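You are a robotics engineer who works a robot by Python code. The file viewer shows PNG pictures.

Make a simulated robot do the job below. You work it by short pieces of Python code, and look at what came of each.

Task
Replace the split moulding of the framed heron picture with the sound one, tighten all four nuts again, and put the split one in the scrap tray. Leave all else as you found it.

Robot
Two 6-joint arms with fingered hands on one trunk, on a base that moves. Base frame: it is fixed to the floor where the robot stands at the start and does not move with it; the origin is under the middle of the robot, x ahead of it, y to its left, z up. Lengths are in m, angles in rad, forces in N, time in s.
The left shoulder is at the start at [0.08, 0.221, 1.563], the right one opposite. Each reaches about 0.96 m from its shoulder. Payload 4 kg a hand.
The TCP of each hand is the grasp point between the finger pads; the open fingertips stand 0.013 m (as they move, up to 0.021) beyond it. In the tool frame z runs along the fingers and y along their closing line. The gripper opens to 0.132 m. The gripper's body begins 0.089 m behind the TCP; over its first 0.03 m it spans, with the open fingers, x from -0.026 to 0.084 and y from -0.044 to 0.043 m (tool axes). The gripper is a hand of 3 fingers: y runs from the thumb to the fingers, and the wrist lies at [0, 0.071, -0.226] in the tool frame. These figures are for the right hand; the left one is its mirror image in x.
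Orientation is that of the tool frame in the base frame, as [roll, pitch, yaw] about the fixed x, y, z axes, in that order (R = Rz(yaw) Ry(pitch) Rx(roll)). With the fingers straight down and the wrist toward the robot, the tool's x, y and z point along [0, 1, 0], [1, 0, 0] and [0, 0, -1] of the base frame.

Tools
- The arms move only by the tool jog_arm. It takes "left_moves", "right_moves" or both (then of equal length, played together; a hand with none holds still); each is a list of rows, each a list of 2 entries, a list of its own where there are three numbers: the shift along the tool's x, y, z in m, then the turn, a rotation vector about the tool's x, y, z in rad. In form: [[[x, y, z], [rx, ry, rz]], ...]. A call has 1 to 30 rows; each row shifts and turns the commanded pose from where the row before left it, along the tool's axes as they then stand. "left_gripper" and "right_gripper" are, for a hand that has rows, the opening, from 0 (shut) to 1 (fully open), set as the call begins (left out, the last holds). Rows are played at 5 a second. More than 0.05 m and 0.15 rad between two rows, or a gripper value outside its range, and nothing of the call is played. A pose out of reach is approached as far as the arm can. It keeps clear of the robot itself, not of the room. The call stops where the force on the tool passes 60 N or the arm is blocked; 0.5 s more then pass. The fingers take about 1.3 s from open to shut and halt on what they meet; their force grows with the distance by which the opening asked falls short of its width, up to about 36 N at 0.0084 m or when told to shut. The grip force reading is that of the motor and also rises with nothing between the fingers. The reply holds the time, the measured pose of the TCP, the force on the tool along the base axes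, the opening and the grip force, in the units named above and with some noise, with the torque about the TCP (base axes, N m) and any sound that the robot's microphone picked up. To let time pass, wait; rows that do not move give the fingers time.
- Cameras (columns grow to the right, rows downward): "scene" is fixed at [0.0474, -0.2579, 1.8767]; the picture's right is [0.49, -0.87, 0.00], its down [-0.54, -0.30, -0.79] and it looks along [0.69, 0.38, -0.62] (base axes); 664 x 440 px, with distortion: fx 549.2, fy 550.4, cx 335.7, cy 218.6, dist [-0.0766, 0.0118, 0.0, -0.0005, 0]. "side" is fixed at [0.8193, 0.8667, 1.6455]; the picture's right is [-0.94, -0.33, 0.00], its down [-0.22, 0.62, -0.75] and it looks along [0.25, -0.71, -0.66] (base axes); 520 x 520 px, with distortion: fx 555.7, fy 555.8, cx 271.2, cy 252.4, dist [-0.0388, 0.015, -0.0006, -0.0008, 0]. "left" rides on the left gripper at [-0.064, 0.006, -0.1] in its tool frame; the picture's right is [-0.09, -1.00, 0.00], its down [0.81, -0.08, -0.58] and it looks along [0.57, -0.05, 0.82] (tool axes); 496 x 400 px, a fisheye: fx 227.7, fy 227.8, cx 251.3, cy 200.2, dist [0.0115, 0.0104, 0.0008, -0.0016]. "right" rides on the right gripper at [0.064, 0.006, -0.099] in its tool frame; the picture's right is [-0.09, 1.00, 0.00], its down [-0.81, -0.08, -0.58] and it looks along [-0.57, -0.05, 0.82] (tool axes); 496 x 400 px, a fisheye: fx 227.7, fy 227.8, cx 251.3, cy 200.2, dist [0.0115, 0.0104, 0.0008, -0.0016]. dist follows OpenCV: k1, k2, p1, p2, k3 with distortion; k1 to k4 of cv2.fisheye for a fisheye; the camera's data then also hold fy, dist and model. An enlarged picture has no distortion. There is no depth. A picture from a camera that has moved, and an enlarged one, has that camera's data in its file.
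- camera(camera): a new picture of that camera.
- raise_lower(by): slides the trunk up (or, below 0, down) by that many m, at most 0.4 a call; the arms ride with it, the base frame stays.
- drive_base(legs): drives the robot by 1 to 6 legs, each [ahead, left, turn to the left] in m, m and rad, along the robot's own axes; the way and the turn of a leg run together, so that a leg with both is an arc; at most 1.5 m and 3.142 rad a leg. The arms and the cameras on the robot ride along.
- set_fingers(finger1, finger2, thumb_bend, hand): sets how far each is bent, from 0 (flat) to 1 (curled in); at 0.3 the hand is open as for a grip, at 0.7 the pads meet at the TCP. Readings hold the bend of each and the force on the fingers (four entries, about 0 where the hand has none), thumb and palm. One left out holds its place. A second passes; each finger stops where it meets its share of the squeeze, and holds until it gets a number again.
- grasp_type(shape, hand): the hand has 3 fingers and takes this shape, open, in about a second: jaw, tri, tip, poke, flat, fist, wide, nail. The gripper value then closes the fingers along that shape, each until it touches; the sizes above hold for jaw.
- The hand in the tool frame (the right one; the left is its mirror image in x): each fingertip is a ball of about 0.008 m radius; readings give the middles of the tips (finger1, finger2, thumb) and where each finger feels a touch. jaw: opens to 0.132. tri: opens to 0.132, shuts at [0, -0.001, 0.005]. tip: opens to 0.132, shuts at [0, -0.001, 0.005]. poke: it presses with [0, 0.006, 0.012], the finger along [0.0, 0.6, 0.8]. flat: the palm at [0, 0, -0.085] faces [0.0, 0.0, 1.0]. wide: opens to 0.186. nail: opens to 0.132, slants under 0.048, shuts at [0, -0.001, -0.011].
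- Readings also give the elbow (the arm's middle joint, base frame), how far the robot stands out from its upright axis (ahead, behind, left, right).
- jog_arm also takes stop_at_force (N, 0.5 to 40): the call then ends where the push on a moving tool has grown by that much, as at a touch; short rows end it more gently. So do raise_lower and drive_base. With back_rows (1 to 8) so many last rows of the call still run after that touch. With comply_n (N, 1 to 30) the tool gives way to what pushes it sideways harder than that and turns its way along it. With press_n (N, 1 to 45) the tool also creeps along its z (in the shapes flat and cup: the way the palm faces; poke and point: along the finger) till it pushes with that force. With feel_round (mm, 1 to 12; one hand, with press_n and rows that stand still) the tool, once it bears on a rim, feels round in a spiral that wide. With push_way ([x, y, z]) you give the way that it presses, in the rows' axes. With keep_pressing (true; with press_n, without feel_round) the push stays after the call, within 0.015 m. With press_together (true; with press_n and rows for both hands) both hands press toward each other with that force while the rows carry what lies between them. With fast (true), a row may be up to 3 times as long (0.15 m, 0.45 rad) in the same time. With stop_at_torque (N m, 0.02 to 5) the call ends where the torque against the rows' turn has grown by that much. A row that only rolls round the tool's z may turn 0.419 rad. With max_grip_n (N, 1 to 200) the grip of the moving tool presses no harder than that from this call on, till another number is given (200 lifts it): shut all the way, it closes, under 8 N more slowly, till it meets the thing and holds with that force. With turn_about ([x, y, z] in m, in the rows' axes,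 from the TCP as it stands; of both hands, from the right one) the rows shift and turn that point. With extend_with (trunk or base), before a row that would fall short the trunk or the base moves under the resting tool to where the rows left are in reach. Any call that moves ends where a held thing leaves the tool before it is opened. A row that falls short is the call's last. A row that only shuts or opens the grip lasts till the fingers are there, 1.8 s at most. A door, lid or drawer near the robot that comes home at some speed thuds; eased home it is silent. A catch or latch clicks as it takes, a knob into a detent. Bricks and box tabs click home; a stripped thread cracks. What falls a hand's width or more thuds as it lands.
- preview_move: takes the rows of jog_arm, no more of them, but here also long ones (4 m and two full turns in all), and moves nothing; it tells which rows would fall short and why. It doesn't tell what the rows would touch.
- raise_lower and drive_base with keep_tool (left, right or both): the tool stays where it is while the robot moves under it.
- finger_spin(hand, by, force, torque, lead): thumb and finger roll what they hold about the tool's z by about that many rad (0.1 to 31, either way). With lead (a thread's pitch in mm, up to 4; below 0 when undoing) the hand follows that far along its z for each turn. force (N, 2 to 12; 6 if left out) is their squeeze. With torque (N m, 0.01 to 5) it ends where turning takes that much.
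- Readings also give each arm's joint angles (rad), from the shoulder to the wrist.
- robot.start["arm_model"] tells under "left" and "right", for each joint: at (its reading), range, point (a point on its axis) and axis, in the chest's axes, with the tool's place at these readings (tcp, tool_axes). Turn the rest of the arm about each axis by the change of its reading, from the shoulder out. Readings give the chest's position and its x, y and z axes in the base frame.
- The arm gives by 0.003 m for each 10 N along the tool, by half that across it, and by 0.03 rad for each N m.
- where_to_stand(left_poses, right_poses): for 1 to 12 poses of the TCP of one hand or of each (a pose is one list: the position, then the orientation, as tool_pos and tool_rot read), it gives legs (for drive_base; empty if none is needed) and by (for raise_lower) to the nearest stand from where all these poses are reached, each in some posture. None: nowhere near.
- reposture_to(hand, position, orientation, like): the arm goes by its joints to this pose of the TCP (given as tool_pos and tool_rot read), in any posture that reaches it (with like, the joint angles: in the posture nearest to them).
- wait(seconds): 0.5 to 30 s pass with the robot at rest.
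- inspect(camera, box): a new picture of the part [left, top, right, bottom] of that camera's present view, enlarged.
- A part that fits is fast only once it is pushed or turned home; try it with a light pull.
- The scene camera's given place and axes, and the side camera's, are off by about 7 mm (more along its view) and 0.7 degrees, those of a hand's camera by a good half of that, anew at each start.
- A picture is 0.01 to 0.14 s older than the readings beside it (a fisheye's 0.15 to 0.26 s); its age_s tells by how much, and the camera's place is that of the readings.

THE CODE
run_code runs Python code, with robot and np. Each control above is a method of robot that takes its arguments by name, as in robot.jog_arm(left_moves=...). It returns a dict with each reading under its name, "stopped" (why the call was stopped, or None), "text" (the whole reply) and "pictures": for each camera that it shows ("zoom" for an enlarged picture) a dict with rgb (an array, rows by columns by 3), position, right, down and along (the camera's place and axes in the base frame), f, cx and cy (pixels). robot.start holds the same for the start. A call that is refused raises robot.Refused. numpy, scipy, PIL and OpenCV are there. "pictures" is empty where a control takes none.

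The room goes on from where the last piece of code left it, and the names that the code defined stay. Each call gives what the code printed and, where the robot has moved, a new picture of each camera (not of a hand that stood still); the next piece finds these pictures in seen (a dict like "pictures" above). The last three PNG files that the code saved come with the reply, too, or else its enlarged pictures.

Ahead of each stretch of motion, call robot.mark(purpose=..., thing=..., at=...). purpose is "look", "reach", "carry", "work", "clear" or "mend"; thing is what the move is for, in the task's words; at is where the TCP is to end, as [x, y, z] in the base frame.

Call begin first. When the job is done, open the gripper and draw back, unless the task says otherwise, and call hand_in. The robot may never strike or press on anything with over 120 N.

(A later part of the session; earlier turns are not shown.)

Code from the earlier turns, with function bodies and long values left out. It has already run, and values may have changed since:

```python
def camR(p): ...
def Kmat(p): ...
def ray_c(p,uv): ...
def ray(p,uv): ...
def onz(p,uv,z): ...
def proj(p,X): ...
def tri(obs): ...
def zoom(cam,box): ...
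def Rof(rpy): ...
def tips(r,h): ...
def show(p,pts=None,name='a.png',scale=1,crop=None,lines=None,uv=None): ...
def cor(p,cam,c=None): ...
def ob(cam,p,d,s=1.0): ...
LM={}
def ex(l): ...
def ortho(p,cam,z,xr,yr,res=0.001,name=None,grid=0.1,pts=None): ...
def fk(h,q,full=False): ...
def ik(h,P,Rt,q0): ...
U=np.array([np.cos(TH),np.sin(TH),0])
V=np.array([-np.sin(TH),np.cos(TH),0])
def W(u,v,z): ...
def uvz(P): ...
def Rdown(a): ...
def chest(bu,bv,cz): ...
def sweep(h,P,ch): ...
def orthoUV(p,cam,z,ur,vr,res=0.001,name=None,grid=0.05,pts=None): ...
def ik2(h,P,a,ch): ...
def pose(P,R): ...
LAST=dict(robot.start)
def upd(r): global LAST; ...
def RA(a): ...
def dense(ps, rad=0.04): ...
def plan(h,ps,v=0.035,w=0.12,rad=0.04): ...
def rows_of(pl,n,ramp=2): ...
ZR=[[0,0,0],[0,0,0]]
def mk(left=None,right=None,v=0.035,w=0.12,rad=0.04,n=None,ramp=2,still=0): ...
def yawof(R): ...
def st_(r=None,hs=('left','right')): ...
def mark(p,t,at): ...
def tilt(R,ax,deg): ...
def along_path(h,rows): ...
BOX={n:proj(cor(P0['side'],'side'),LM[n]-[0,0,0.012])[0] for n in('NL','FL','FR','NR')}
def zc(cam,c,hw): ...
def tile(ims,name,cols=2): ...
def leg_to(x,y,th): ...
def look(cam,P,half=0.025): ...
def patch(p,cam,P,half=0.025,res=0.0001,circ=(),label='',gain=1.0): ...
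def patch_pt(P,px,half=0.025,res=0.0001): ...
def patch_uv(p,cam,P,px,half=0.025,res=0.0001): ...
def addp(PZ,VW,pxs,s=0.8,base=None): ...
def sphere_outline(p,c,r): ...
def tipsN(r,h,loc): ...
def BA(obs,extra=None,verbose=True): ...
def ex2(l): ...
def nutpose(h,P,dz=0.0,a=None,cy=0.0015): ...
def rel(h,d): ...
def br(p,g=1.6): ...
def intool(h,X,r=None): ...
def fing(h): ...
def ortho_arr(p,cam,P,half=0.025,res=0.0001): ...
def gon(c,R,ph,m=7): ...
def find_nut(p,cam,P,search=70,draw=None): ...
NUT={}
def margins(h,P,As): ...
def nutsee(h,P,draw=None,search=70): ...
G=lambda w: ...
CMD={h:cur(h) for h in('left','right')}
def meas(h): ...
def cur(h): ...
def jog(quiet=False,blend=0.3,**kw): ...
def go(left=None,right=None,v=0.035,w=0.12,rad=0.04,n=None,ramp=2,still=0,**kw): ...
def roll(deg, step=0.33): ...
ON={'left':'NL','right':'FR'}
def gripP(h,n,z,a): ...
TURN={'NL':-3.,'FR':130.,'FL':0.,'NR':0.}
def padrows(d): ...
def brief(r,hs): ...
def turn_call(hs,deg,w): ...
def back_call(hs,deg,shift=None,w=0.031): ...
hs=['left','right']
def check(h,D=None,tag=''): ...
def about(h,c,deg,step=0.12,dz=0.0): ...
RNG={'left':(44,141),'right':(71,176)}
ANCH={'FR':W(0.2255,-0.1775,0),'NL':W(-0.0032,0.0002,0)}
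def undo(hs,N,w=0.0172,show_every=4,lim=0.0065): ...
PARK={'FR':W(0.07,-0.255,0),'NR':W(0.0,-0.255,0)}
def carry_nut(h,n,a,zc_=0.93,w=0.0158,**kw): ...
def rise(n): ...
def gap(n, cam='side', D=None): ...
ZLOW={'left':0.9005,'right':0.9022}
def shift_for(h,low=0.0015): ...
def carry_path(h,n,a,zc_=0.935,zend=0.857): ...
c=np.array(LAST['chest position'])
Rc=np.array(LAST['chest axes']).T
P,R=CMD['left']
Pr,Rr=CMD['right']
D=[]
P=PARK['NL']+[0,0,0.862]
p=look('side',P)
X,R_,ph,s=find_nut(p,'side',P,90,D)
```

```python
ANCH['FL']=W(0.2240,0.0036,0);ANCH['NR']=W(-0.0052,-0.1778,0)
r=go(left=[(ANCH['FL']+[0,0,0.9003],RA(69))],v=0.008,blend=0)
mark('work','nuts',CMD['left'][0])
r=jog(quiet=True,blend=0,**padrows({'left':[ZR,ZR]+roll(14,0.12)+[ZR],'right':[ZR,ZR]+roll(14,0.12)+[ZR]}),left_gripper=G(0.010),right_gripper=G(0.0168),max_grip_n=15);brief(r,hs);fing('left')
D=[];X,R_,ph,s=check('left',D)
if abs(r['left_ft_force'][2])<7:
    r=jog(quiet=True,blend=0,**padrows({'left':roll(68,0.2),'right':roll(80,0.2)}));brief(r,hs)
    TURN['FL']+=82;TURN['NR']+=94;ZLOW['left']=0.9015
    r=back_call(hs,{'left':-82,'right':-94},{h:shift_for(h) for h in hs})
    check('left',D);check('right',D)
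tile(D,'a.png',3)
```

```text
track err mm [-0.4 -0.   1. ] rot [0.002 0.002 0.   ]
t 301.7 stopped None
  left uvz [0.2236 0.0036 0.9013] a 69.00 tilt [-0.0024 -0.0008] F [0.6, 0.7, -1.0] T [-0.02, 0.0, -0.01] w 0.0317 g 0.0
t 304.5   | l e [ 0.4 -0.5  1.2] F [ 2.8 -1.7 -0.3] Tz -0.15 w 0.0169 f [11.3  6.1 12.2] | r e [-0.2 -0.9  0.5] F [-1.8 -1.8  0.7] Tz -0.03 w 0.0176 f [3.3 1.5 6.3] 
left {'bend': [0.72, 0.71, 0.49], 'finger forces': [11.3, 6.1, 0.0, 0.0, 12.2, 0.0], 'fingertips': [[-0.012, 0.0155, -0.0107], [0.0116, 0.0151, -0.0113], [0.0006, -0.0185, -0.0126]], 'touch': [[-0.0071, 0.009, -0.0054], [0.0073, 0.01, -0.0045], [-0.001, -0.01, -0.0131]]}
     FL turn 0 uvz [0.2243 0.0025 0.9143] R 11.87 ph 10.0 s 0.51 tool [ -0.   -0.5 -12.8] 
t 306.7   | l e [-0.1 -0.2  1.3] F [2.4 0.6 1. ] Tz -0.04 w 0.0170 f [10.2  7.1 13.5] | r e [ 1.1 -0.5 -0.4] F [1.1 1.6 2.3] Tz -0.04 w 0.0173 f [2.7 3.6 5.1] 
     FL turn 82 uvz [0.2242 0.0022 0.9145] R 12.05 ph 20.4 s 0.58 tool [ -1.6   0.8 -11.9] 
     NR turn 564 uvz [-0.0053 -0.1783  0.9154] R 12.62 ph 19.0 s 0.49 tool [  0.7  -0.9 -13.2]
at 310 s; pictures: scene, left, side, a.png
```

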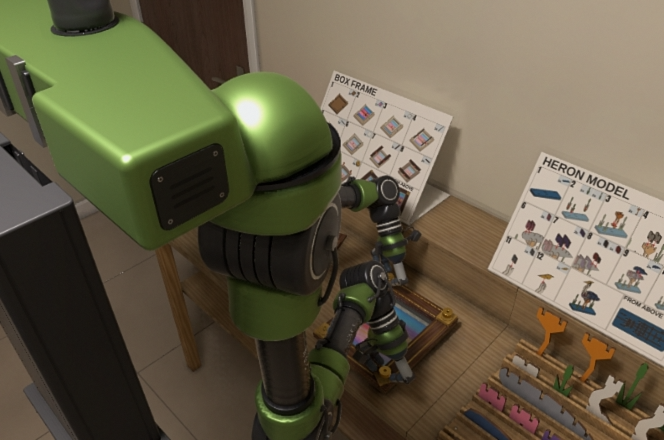

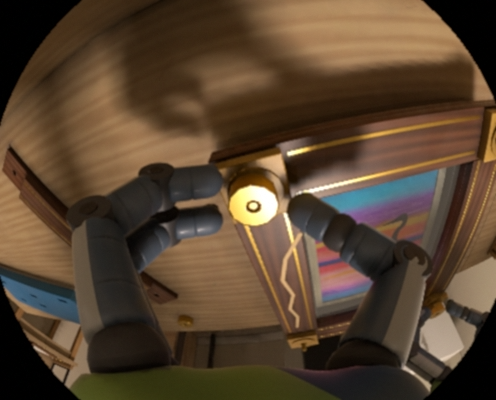

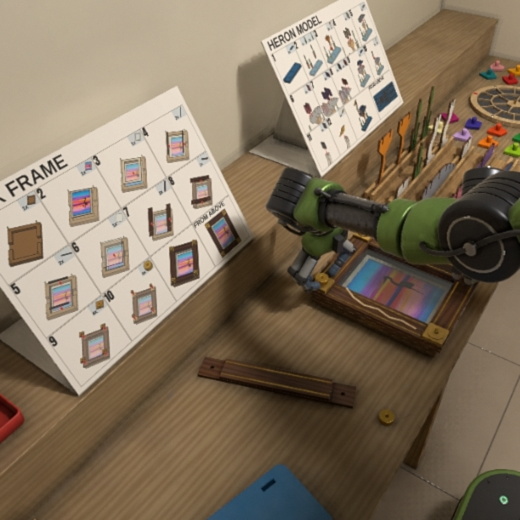

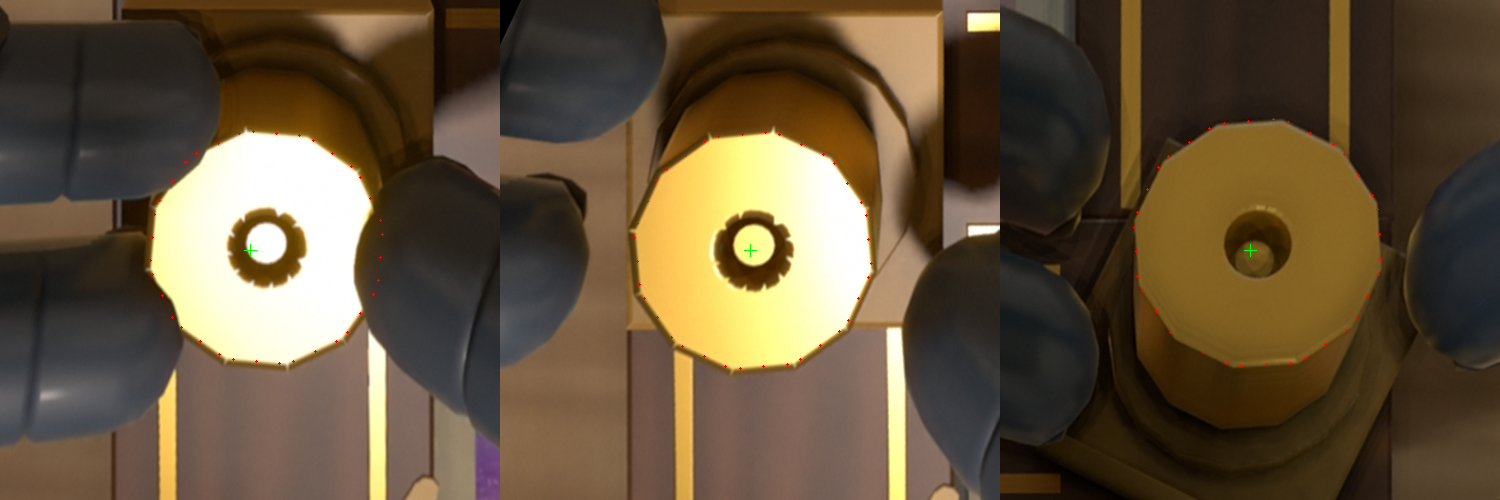

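```python
undo(hs,7,w=0.0162,show_every=2)
```

```text
t 312.5   | l e [ 0.  -0.4  0.6] F [ 1.7 -1.   1.1] Tz -0.01 w 0.0180 f [3.7 3.2 7.6] | r e [ 1.2  0.5 -0.5] F [-0.6  3.8  0.6] Tz -0.02 w 0.0178 f [3.9 5.1 4.2] 
     FL turn 164 uvz [0.225  0.0026 0.9146] R 11.74 ph 13.7 s 0.59 tool [ -2.3   0.8 -12.8] 
     NR turn 658 uvz [-0.0065 -0.1761  0.9156] R 12.44 ph 23.2 s 0.50 tool [  2.4   1.7 -13.4] 
t 318.2   | l e [-0.3 -0.6  1.6] F [-0.3 -2.7  0.2] Tz -0.02 w 0.0187 f [4.6 4.4 9.8] | r e [ 1.4  0.7 -0.1] F [ 0.1  3.9 -0.1] Tz 0.00 w 0.0180 f [4.3 5.4 5.8] 
     FL turn 246 uvz [0.2247 0.0028 0.9148] R 12.19 ph 6.0 s 0.48 tool [ -1.4   0.  -12.3] 
     NR turn 752 uvz [-0.0053 -0.1767  0.9158] R 12.47 ph 26.3 s 0.48 tool [  1.    1.9 -15.1] 
t 324.6   | l e [-0.6 -0.5  2.5] F [ 3.4  1.9 -0.2] Tz -0.04 w 0.0176 f [3.2 2.  5.4] | r e [ 0.   1.6 -0.3] F [ 2.4 -0.6 -0.7] Tz -0.10 w 0.0185 f [3.2 2.  5.8] 
     FL turn 328 uvz [0.224  0.0017 0.915 ] R 12.02 ph 23.8 s 0.58 tool [ -2.1  -1.4 -12.4] 
     NR turn 846 uvz [-0.0073 -0.1775  0.916 ] R 12.40 ph 29.2 s 0.48 tool [  2.6  -0.7 -15.7] 
t 330.4   | l e [-0.7  0.3  2.7] F [ 2.3  1.1 -0.2] Tz -0.03 w 0.0181 f [4.2 3.1 6.4] | r e [-0.6  1.7 -1.5] F [0.5 2.2 0.2] Tz -0.01 w 0.0179 f [5.  4.8 4.9] 
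     FL turn 410 uvz [0.2241 0.0016 0.9151] R 12.01 ph 13.0 s 0.59 tool [ -2.7  -1.6 -11.6] 
     NR turn 940 uvz [-0.0076 -0.1768  0.9162] R 12.59 ph 0.9 s 0.47 tool [  3.1   0.7 -15.5] 
t 336.2   | l e [-1.2  0.3  1.7] F [-0.5 -0.7 -0.4] Tz 0.00 w 0.0182 f [2.8 3.2 4.2] | r e [0.1 1.1 0.6] F [1.4 4.4 0.6] Tz -0.02 w 0.0173 f [3.4 4.  5.2] 
     FL turn 492 uvz [0.2244 0.0042 0.9153] R 12.20 ph 4.9 s 0.48 tool [ -1.6   1.4 -11.9] 
     NR turn 1034 uvz [-0.0064 -0.1777  0.9164] R 12.66 ph 2.4 s 0.48 tool [ -0.2   0.4 -14. ] 
t 342.1   | l e [0.2 0.4 2.5] F [1.4 3.9 1.5] Tz -0.01 w 0.0182 f [6.2 5.5 5.9] | r e [-0.8  0.5 -0.1] F [-1.2  1.2  2.1] Tz -0.02 w 0.0185 f [6.6 4.6 8.9] 
     FL turn 574 uvz [0.224  0.0045 0.9154] R 12.15 ph 29.7 s 0.46 tool [ -0.4   2.1 -13.4] 
     NR turn 1128 uvz [-0.0062 -0.1774  0.9166] R 12.67 ph 4.7 s 0.48 tool [  0.3   0.1 -14.2] 
t 348.4   | l e [0.2 1.9 1.8] F [5.3 4.5 1.9] Tz -0.02 w 0.0183 f [7.3 5.7 6. ] | r e [ 1.   0.7 -0.1] F [ 0.5 -0.8  2.6] Tz -0.01 w 0.0179 f [3.7 3.  6.1] 
     FL turn 656 uvz [0.2228 0.0034 0.9156] R 12.13 ph 21.7 s 0.47 tool [ -0.4  -0.1 -13.1] 
     NR turn 1222 uvz [-0.006  -0.1764  0.9167] R 12.74 ph 5.1 s 0.48 tool [  1.8   1.9 -14.2]
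at 352 s; pictures: scene, side, a.png
```

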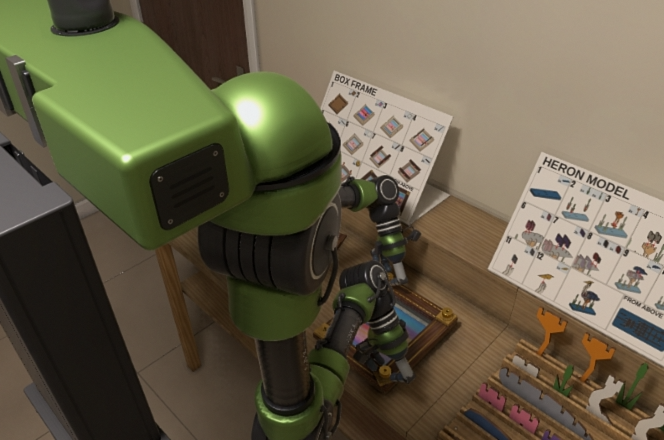

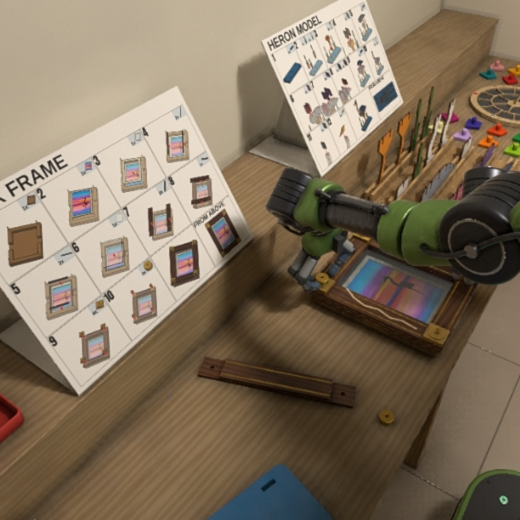

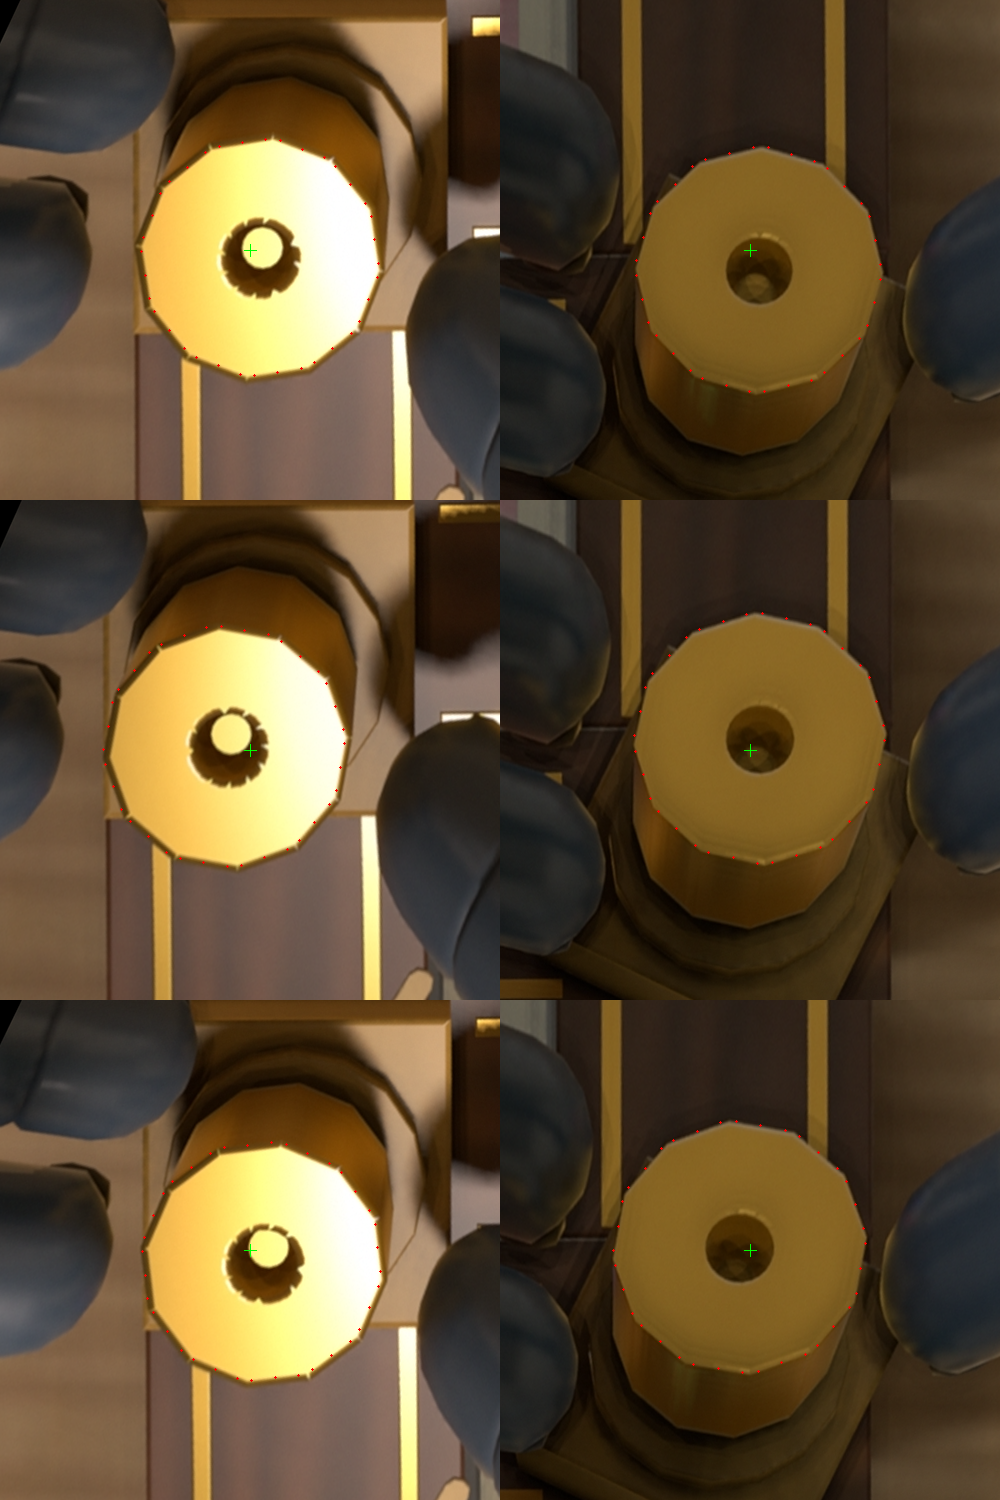

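```python
r=turn_call(hs,{'left':82,'right':94},{'left':0.0162,'right':0.0140})
mark('carry','nuts',CMD['right'][0]+[0,0,0.02])
r=jog(right_moves=[[[0,0,-0.002],[0,0,0]]]*3+[ZR,ZR],stop_at_force=3.5,blend=0);fing('right')
D=[show(br(zoom('right',[190,140,310,260]),1.4),None,None),show(br(zc('side',BOX['NR'],30)),None,None)]
tile(D,'a.png')
```

```text
t 354.8   | l e [-0.7  2.2  1.4] F [1.9 4.5 3.6] Tz -0.06 w 0.0187 f [4.2 5.5 7.1] | r e [-0.   1.4 -0.6] F [0.5 1.7 0.5] Tz -0.06 w 0.0189 f [ 6.3  5.8 10.3] 
   track err mm [ 0.1  0.6 -5.4] rot [ 0.002 -0.    -0.002]
t 355.9 stopped stopped in row 3 (right hand): the force on the tool changed by as much as was asked; the commanded pose now lies on the row's line, as far along as the tool got
  right uvz [-0.0051 -0.1772  0.9028] a 181.13 tilt [0.0016 0.    ] F [2.4, 0.3, -0.1] T [0.06, 0.09, 0.0] w 0.0174 g 14.9
right {'bend': [0.71, 0.72, 0.5], 'finger forces': [7.8, 5.6, 0.1, 0.0, 12.1, 0.1], 'fingertips': [[0.0118, 0.0164, -0.0107], [-0.0123, 0.0143, -0.0113], [-0.0005, -0.0166, -0.0133]], 'touch': [[0.0091, 0.0109, -0.0094], [-0.0065, 0.0085, -0.0055], [0.0012, -0.0112, -0.0127]]}
at 356 s; pictures: scene, right, left, side, a.png
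```

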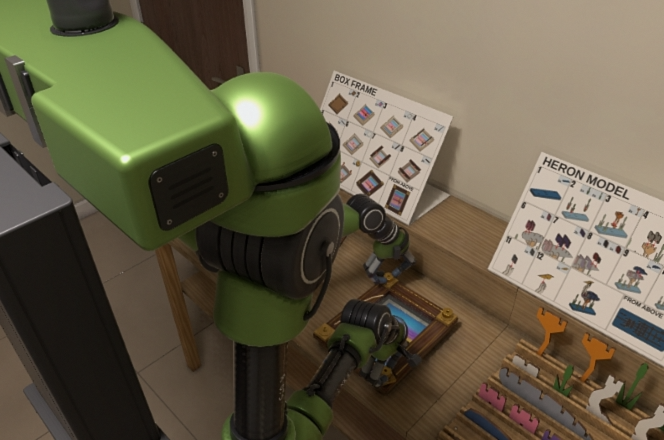

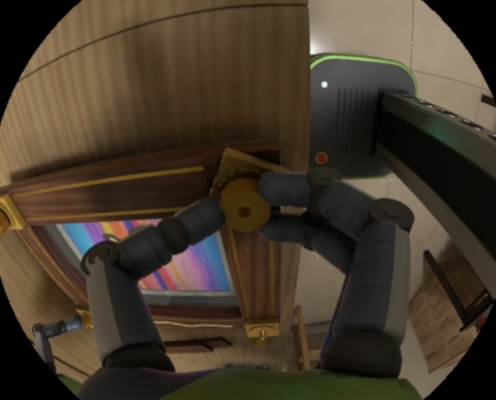

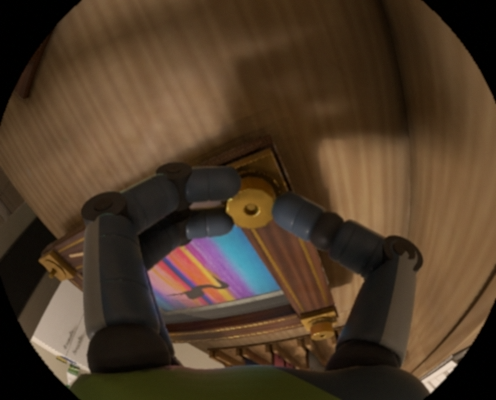

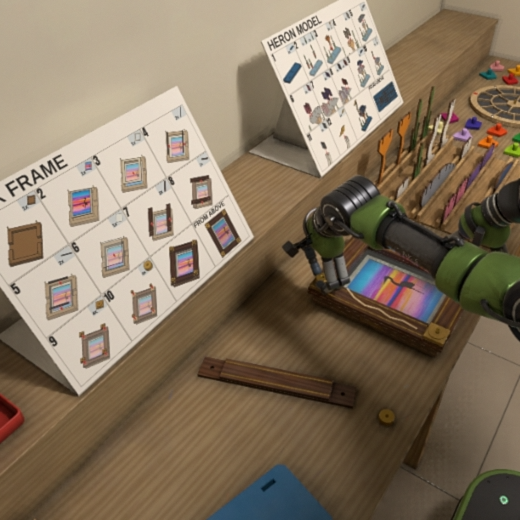

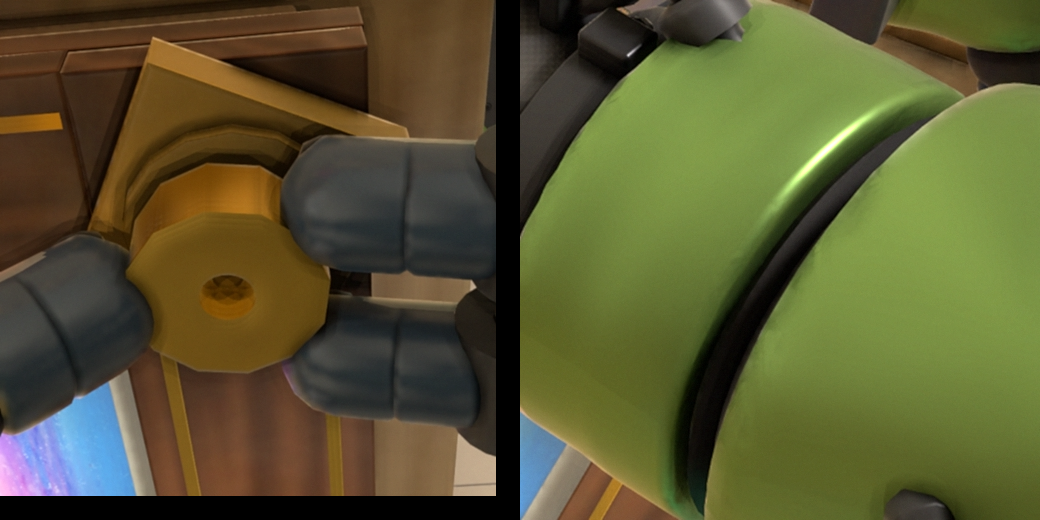

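```python
CMD['right']=(ANCH['NR']+[0,0,CMD['right'][0][2]],RA(181))
mark('work','nuts',CMD['right'][0])
r=back_call(hs,{'left':-82,'right':-94},{h:shift_for(h) for h in hs})
check('left');check('right')
undo(hs,1,w=0.0162)
r=turn_call(hs,{'left':82,'right':94},{'left':0.0162,'right':0.0140})
mark('carry','nuts',CMD['right'][0]+[0,0,0.02])
r=jog(right_moves=[[[0,0,-0.002],[0,0,0]]]*3+[ZR,ZR],stop_at_force=3.5,blend=0);fing('right')
show(br(zoom('right',[190,140,310,260]),1.4),None,'b.png')
```

```text
FL turn 738 uvz [0.2223 0.0036 0.9158] R 12.13 ph 12.6 s 0.47 tool [  0.9  -1.5 -11.4] 
     NR turn 1316 uvz [-0.0073 -0.1786  0.9169] R 12.48 ph 7.4 s 0.50 tool [  1.8  -0.6 -15.4] 
t 361.6   | l e [0.7 3.1 1.1] F [ 0.2  1.7 -0.1] Tz -0.03 w 0.0184 f [3.1 5.3 7.2] | r e [-0.4  0.2 -0.8] F [1.2 1.3 1.5] Tz -0.01 w 0.0180 f [5.5 4.9 8.4] 
     FL turn 820 uvz [0.2234 0.0037 0.9159] R 11.99 ph 3.1 s 0.59 tool [ -0.6  -2.1 -12.1] 
     NR turn 1410 uvz [-0.006  -0.1778  0.9171] R 12.53 ph 7.2 s 0.48 tool [  1.2   0.1 -14.6] 
t 367.3   | l e [0.3 2.3 1.4] F [0.6 3.1 0.3] Tz -0.02 w 0.0185 f [3.5 5.  5.5] | r e [-0.3  0.4 -1.6] F [-2.2  0.6 -0.2] Tz 0.00 w 0.0172 f [ 8.3  5.9 10.7] 
   track err mm [-0.  -0.4 -1.5] rot [ 0.005  0.002 -0.   ]
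t 368.5 stopped None
  right uvz [-0.0052 -0.1782  0.9073] a 181.02 tilt [ 0.0046 -0.0019] F [0.4, 0.9, -1.2] T [0.0, -0.01, 0.01] w 0.017 g 13.2
right {'mean force': [-0.6, 0.47, -0.63], 'bend': [0.71, 0.72, 0.49], 'finger forces': [7.5, 4.2, 0.0, 0.0, 10.6, 0.0], 'fingertips': [[0.0114, 0.0152, -0.012], [-0.0122, 0.0134, -0.0122], [0.0005, -0.0168, -0.0131]], 'touch': [[0.0095, 0.011, -0.0112], [-0.0091, 0.0076, -0.0115], [0.0027, -0.0109, -0.013]]}
at 369 s; pictures: scene, right, side, a.png, b.png
```

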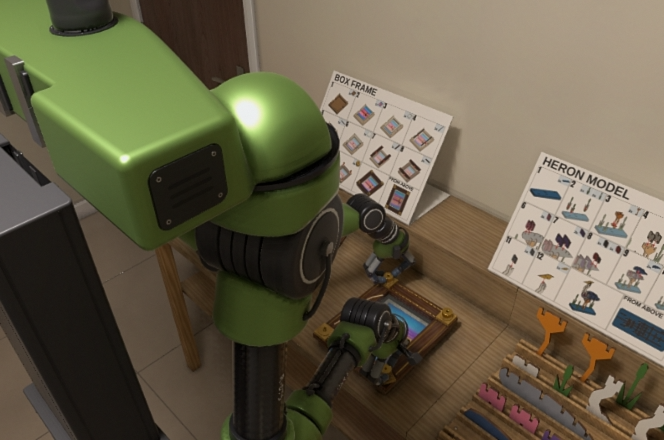

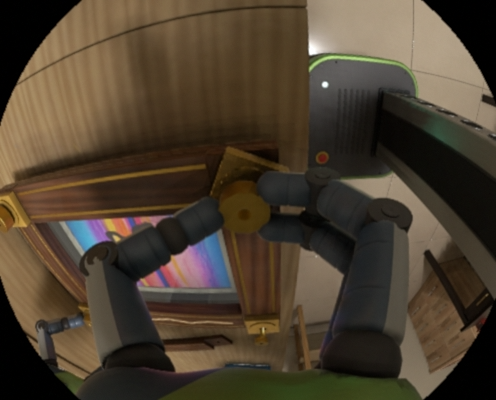

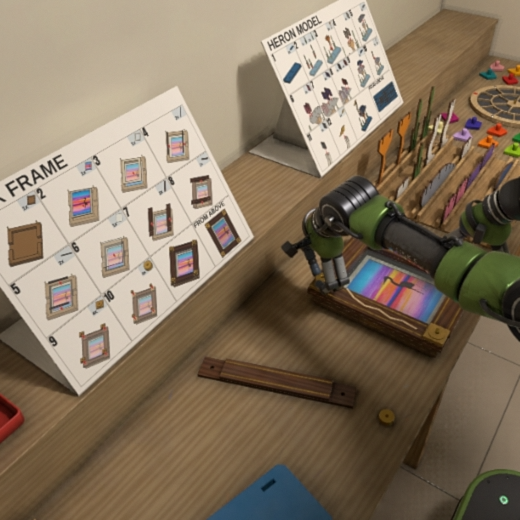

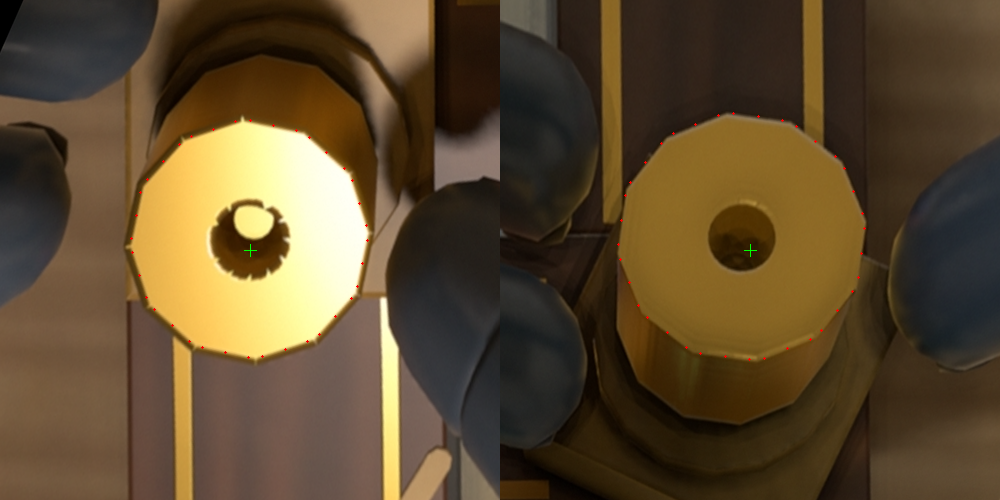

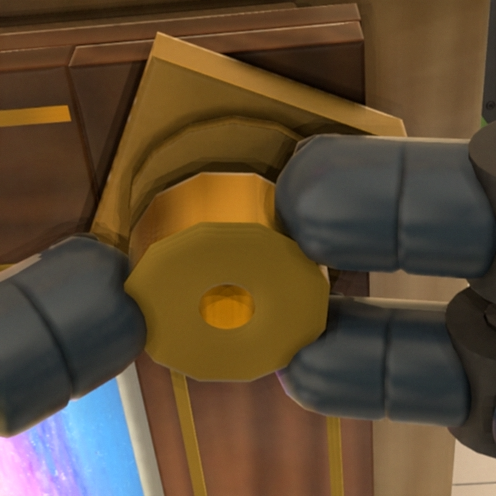

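```python
r=jog(right_moves=[[[0,0,-0.004],[0,0,0]]]*3+[ZR],stop_at_force=4,blend=0);fing('right')
show(br(zoom('right',[180,120,320,260]),1.4),None,'b.png')
```

```text
track err mm [-0.6  0.2 -2.2] rot [ 0.005  0.002 -0.   ]
t 369.8 stopped None
  right uvz [-0.0058 -0.1776  0.9186] a 181.02 tilt [ 0.0046 -0.0019] F [0.6, -0.1, -0.1] T [-0.02, -0.02, 0.03] w 0.017 g 13.1
right {'bend': [0.71, 0.72, 0.49], 'finger forces': [7.4, 4.2, 0.0, 0.1, 10.5, 0.0], 'fingertips': [[0.0114, 0.0152, -0.012], [-0.0122, 0.0134, -0.0122], [0.0005, -0.0168, -0.0131]], 'touch': [[0.0089, 0.0104, -0.0105], [-0.0084, 0.0081, -0.0116], [0.0024, -0.0112, -0.0125]]}
at 370 s; pictures: scene, right, side, b.png
```

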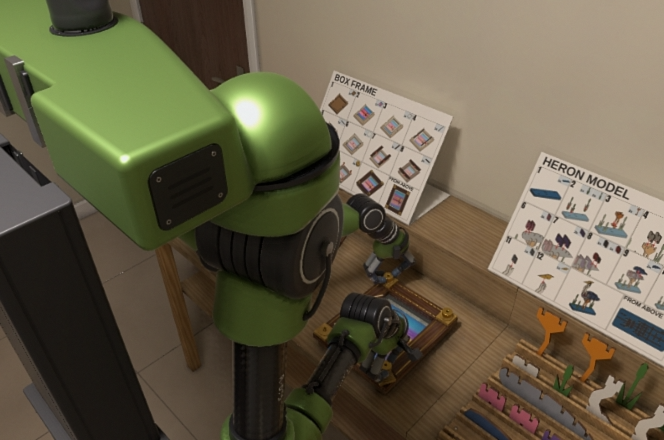

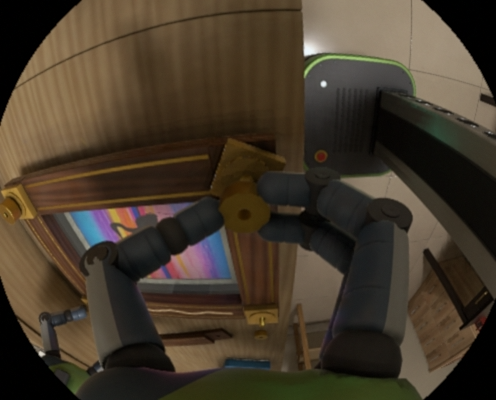

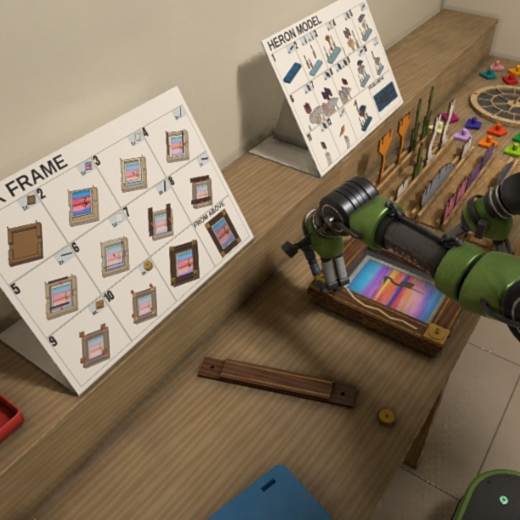

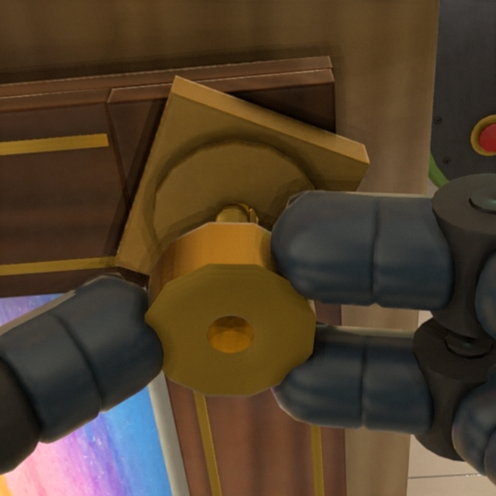

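```python
PARK['NR']=W(0.072,-0.255,0);PARK['FR']=W(0.0,-0.255,0)
mark('carry','nuts',PARK['NR']+[0,0,0.85])
P,R=CMD['right']
r=go(right=[(P*[1,1,0]+[0,0,0.928],R),(PARK['NR']+[0,0,0.92],RA(166)),(PARK['NR']+[0,0,0.856],RA(165))],v=0.022,w=0.13,rad=[0.008,0.02],ramp=2)
r=jog(right_moves=[[[0,0,0.002],[0,0,0]]]*4,stop_at_force=2.0);fing('right')
show(br(zoom('right',[160,110,340,290]),1.4),None,'b.png')
```

```text
track err mm [ 0.3  0.8 -0.3] rot [ 0.003  0.002 -0.002]
t 372.2 stopped None
  right uvz [ 0.0723 -0.2542  0.8557] a 165.09 tilt [ 0.002  -0.0026] F [-0.6, -0.2, -0.2] T [0.01, 0.0, -0.03] w 0.017 g 13.1
   track err mm [-0.  -0.2  1. ] rot [ 0.002  0.001 -0.001]
t 374.1 stopped stopped in row 4 (right hand): the force on the tool changed by as much as was asked; the commanded pose now lies on the row's line, as far along as the tool got
  right uvz [ 0.0721 -0.255   0.8489] a 165.09 tilt [ 0.002  -0.0026] F [0.4, 0.5, 0.4] T [0.01, -0.03, -0.01] w 0.0165 g 11.5
right {'bend': [0.71, 0.72, 0.49], 'finger forces': [6.7, 3.4, 0.1, 0.0, 10.1, 0.1], 'fingertips': [[0.0114, 0.0152, -0.012], [-0.0122, 0.0134, -0.0122], [0.0002, -0.0178, -0.0112]], 'touch': [[0.009, 0.0093, -0.0098], [-0.0075, 0.0073, -0.0123], [0.0005, -0.0114, -0.0111]]}
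at 374 s; pictures: scene, right, side, b.png
```

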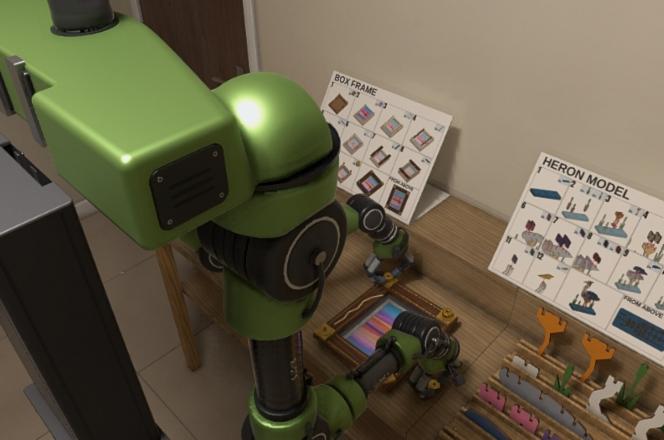

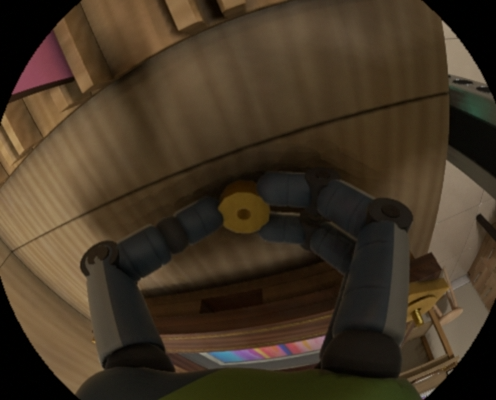

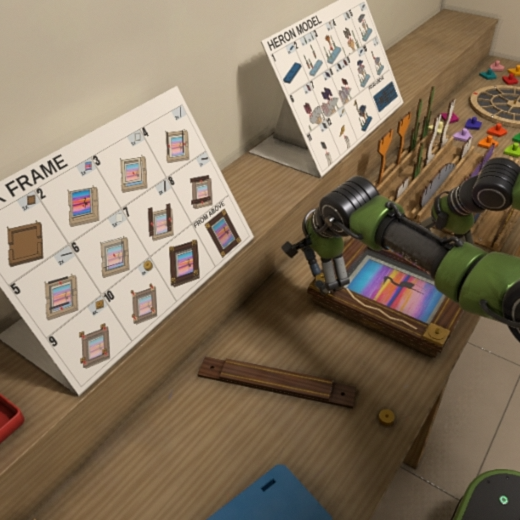

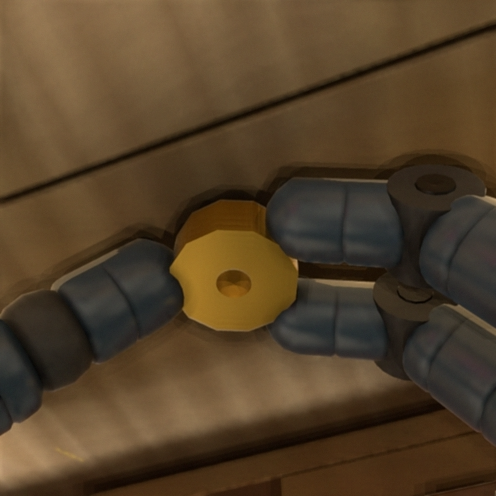

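```python
mark('clear','nuts',PARK['NR']+[0,0,0.87])
r=jog(quiet=True,right_moves=[ZR,ZR],left_moves=[ZR,ZR],left_gripper=G(0.031),right_gripper=G(0.032),blend=0)
ON['right']='FR';TURN['FR']=2000.;NUT['FR']=W(0.223,-0.177,0.9177);gap('FR','scene');ANCH['FR']=gap('FR','scene')*[1,1,0];NUT['FR']=ANCH['FR']+[0,0,0.9177]
P,R=CMD['right'];Pl,Rl=CMD['left']
mark('reach','nuts',ANCH['FR']+[0,0,0.9022])
r=go(right=[(P*[1,1,0]+[0,0,0.915],R),(ANCH['FR']+[0,0,0.935],RA(152)),(ANCH['FR']+[0,0,0.916],RA(150))],left=[(Pl+shift_for('left'),RA(69))],v=0.03,w=0.14,rad=[0.03,0.015],still=2,blend=0)
D=[];check('left',D);check('right',D)
P=PARK['NR']+[0,0,0.862];p=look('scene',P);X,R_,ph,s=find_nut(p,'scene',P,90,D);print('parked',uvz(X),R_,s)
tile(D,'a.png',3)
```

```text
scene FR [ 0.223  -0.1759  0.9176] R 12.53 ph 9.9 s 0.33
    scene FR [ 0.223  -0.1759  0.9176] R 12.54 ph 9.9 s 0.33
   track err mm [ 1.7  2.8 -0.8] rot [-0.004 -0.001  0.   ]
   track err mm [-0.2 -1.8 -1.3] rot [-0.006 -0.001  0.001]
t 379.0 stopped None
  left uvz [0.2257 0.0064 0.9007] a 69.00 tilt [0.0022 0.003 ] F [-0.3, 0.1, -0.3] T [0.02, 0.03, -0.03] w 0.0303 g 0.0
  right uvz [ 0.2229 -0.1777  0.9147] a 149.97 tilt [-0.0043  0.0037] F [0.0, -0.4, 1.0] T [0.02, 0.02, 0.03] w 0.0317 g 0.0
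     FL turn 902 uvz [0.2234 0.0034 0.9161] R 12.21 ph 25.9 s 0.47 tool [  1.   -3.5 -15.4] 
     FR turn 2000 uvz [ 0.223  -0.1754  0.9176] R 12.70 ph 11.3 s 0.45 tool [-2.1  1.  -2.9] 
parked [ 0.0703 -0.2558  0.862 ] 0.012412305413694012 0.29624411302189096
at 379 s; pictures: scene, right, left, side, a.png
```

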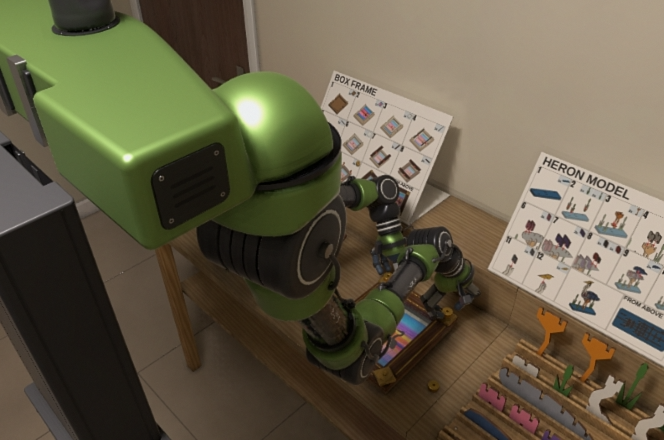

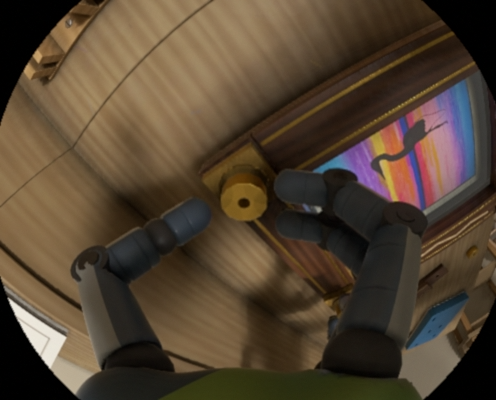

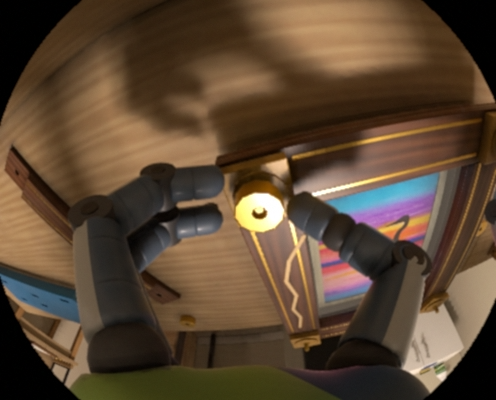

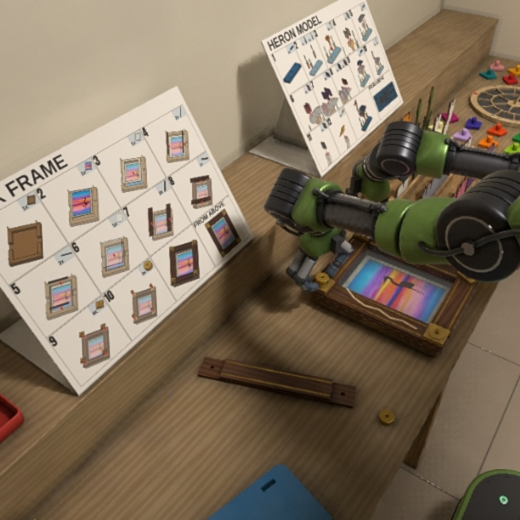

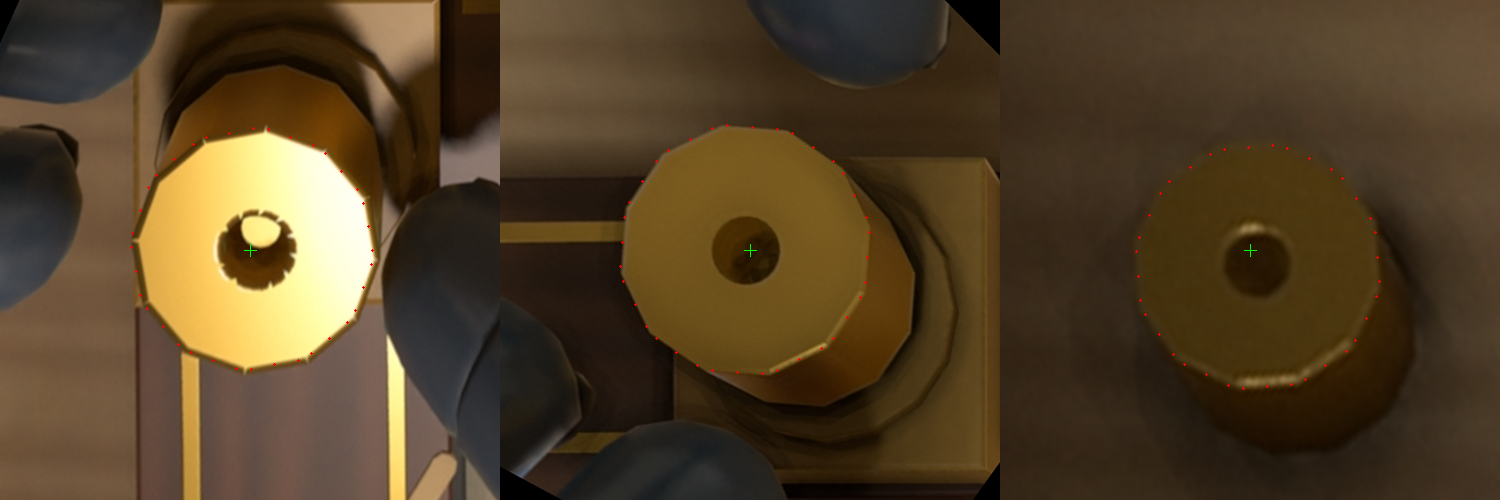

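```python
PARK['NR']=X*[1,1,0]
ANCH['FL']=W(0.2233,0.0022,0);ZLOW['left']=0.9008
r=go(right=[(ANCH['FR']+0.0018*V+[0,0,0.9028],RA(150))],left=[(CMD['left'][0]+shift_for('left'),CMD['left'][1])],v=0.008,blend=0)
r=jog(right_moves=[ZR,ZR],right_gripper=G(0.0135),blend=0);fing('right')
mark('work','nuts',CMD['left'][0])
undo(['left'],6,w=0.0162,show_every=2)
```

```text
track err mm [-0.3  1.6  0.4] rot [-0.004 -0.001 -0.001]
   track err mm [ 0.3 -0.  -0.3] rot [-0.006 -0.001  0.001]
t 380.3 stopped None
  left uvz [0.223  0.0038 0.9019] a 69.05 tilt [0.0022 0.003 ] F [-0.3, 0.8, 0.5] T [-0.03, -0.04, -0.01] w 0.0303 g 0.1
  right uvz [ 0.2233 -0.1742  0.9025] a 149.97 tilt [-0.0043  0.0037] F [0.2, 0.5, 0.9] T [0.03, 0.03, -0.03] w 0.0317 g 0.1
   track err mm [ 2.7 -0.8 -0.5] rot [-0.008 -0.002  0.001]
t 381.8 stopped None
  right uvz [ 0.2257 -0.175   0.9023] a 149.97 tilt [-0.0056  0.0055] F [3.2, -2.5, 0.3] T [0.08, 0.04, 0.02] w 0.0188 g 15.5
right {'mean force': [1.69, -1.69, -0.02], 'bend': [0.71, 0.72, 0.48], 'finger forces': [5.0, 3.3, 0.0, 0.1, 12.0, 0.1], 'fingertips': [[0.0111, 0.0158, -0.0123], [-0.0122, 0.0144, -0.0127], [0.0001, -0.017, -0.0142]], 'touch': [[0.0093, 0.0107, -0.0113], [-0.0063, 0.0083, -0.0101], [0.0014, -0.0108, -0.0135]]}
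t 384.6   | l e [1.  4.3 0.5] F [-0.1  6.2  0.1] Tz -0.03 w 0.0180 f [5.2 5.9 4.8] 
     FL turn 984 uvz [0.2214 0.0045 0.9163] R 12.10 ph 15.8 s 0.58 tool [  3.3  -1.3 -15.8] 
t 389.7   | l e [1.1 4.  0.3] F [ 0.7  3.6 -0.4] Tz -0.07 w 0.0176 f [2.5 3.7 3. ] 
     FL turn 1066 uvz [0.2225 0.0031 0.9164] R 11.99 ph 5.8 s 0.58 tool [  2.   -0.3 -14.3] 
t 395.6   | l e [0.2 3.8 0.4] F [1.2 4.4 0.1] Tz -0.07 w 0.0177 f [1.7 4.2 1.7] 
     FL turn 1148 uvz [0.2215 0.0042 0.9166] R 12.07 ph 27.6 s 0.56 tool [  3.   -1.9 -15.4] 
t 401.9   | l e [0.4 4.4 0.7] F [ 1.3  5.4 -0.3] Tz -0.02 w 0.0174 f [2.7 3.9 3.8] 
     FL turn 1230 uvz [0.2216 0.005  0.9168] R 12.01 ph 15.4 s 0.56 tool [  2.8   0.7 -15.2] 
t 408.2   | l e [1.1 3.1 0.8] F [-0.2  4.5 -0.6] Tz -0.03 w 0.0173 f [4.9 3.5 2.9] 
     FL turn 1312 uvz [0.2207 0.0042 0.9169] R 12.08 ph 4.8 s 0.57 tool [  3.6  -1.3 -15.3] 
t 414.7   | l e [2.8 4.8 1. ] F [1.  3.6 0.5] Tz -0.01 w 0.0178 f [3.8 4.3 3.4] 
     FL turn 1394 uvz [0.2192 0.0047 0.9171] R 12.33 ph 27.2 s 0.56 tool [  5.    0.2 -14.4]
at 418 s; pictures: scene, right, side, a.png
```

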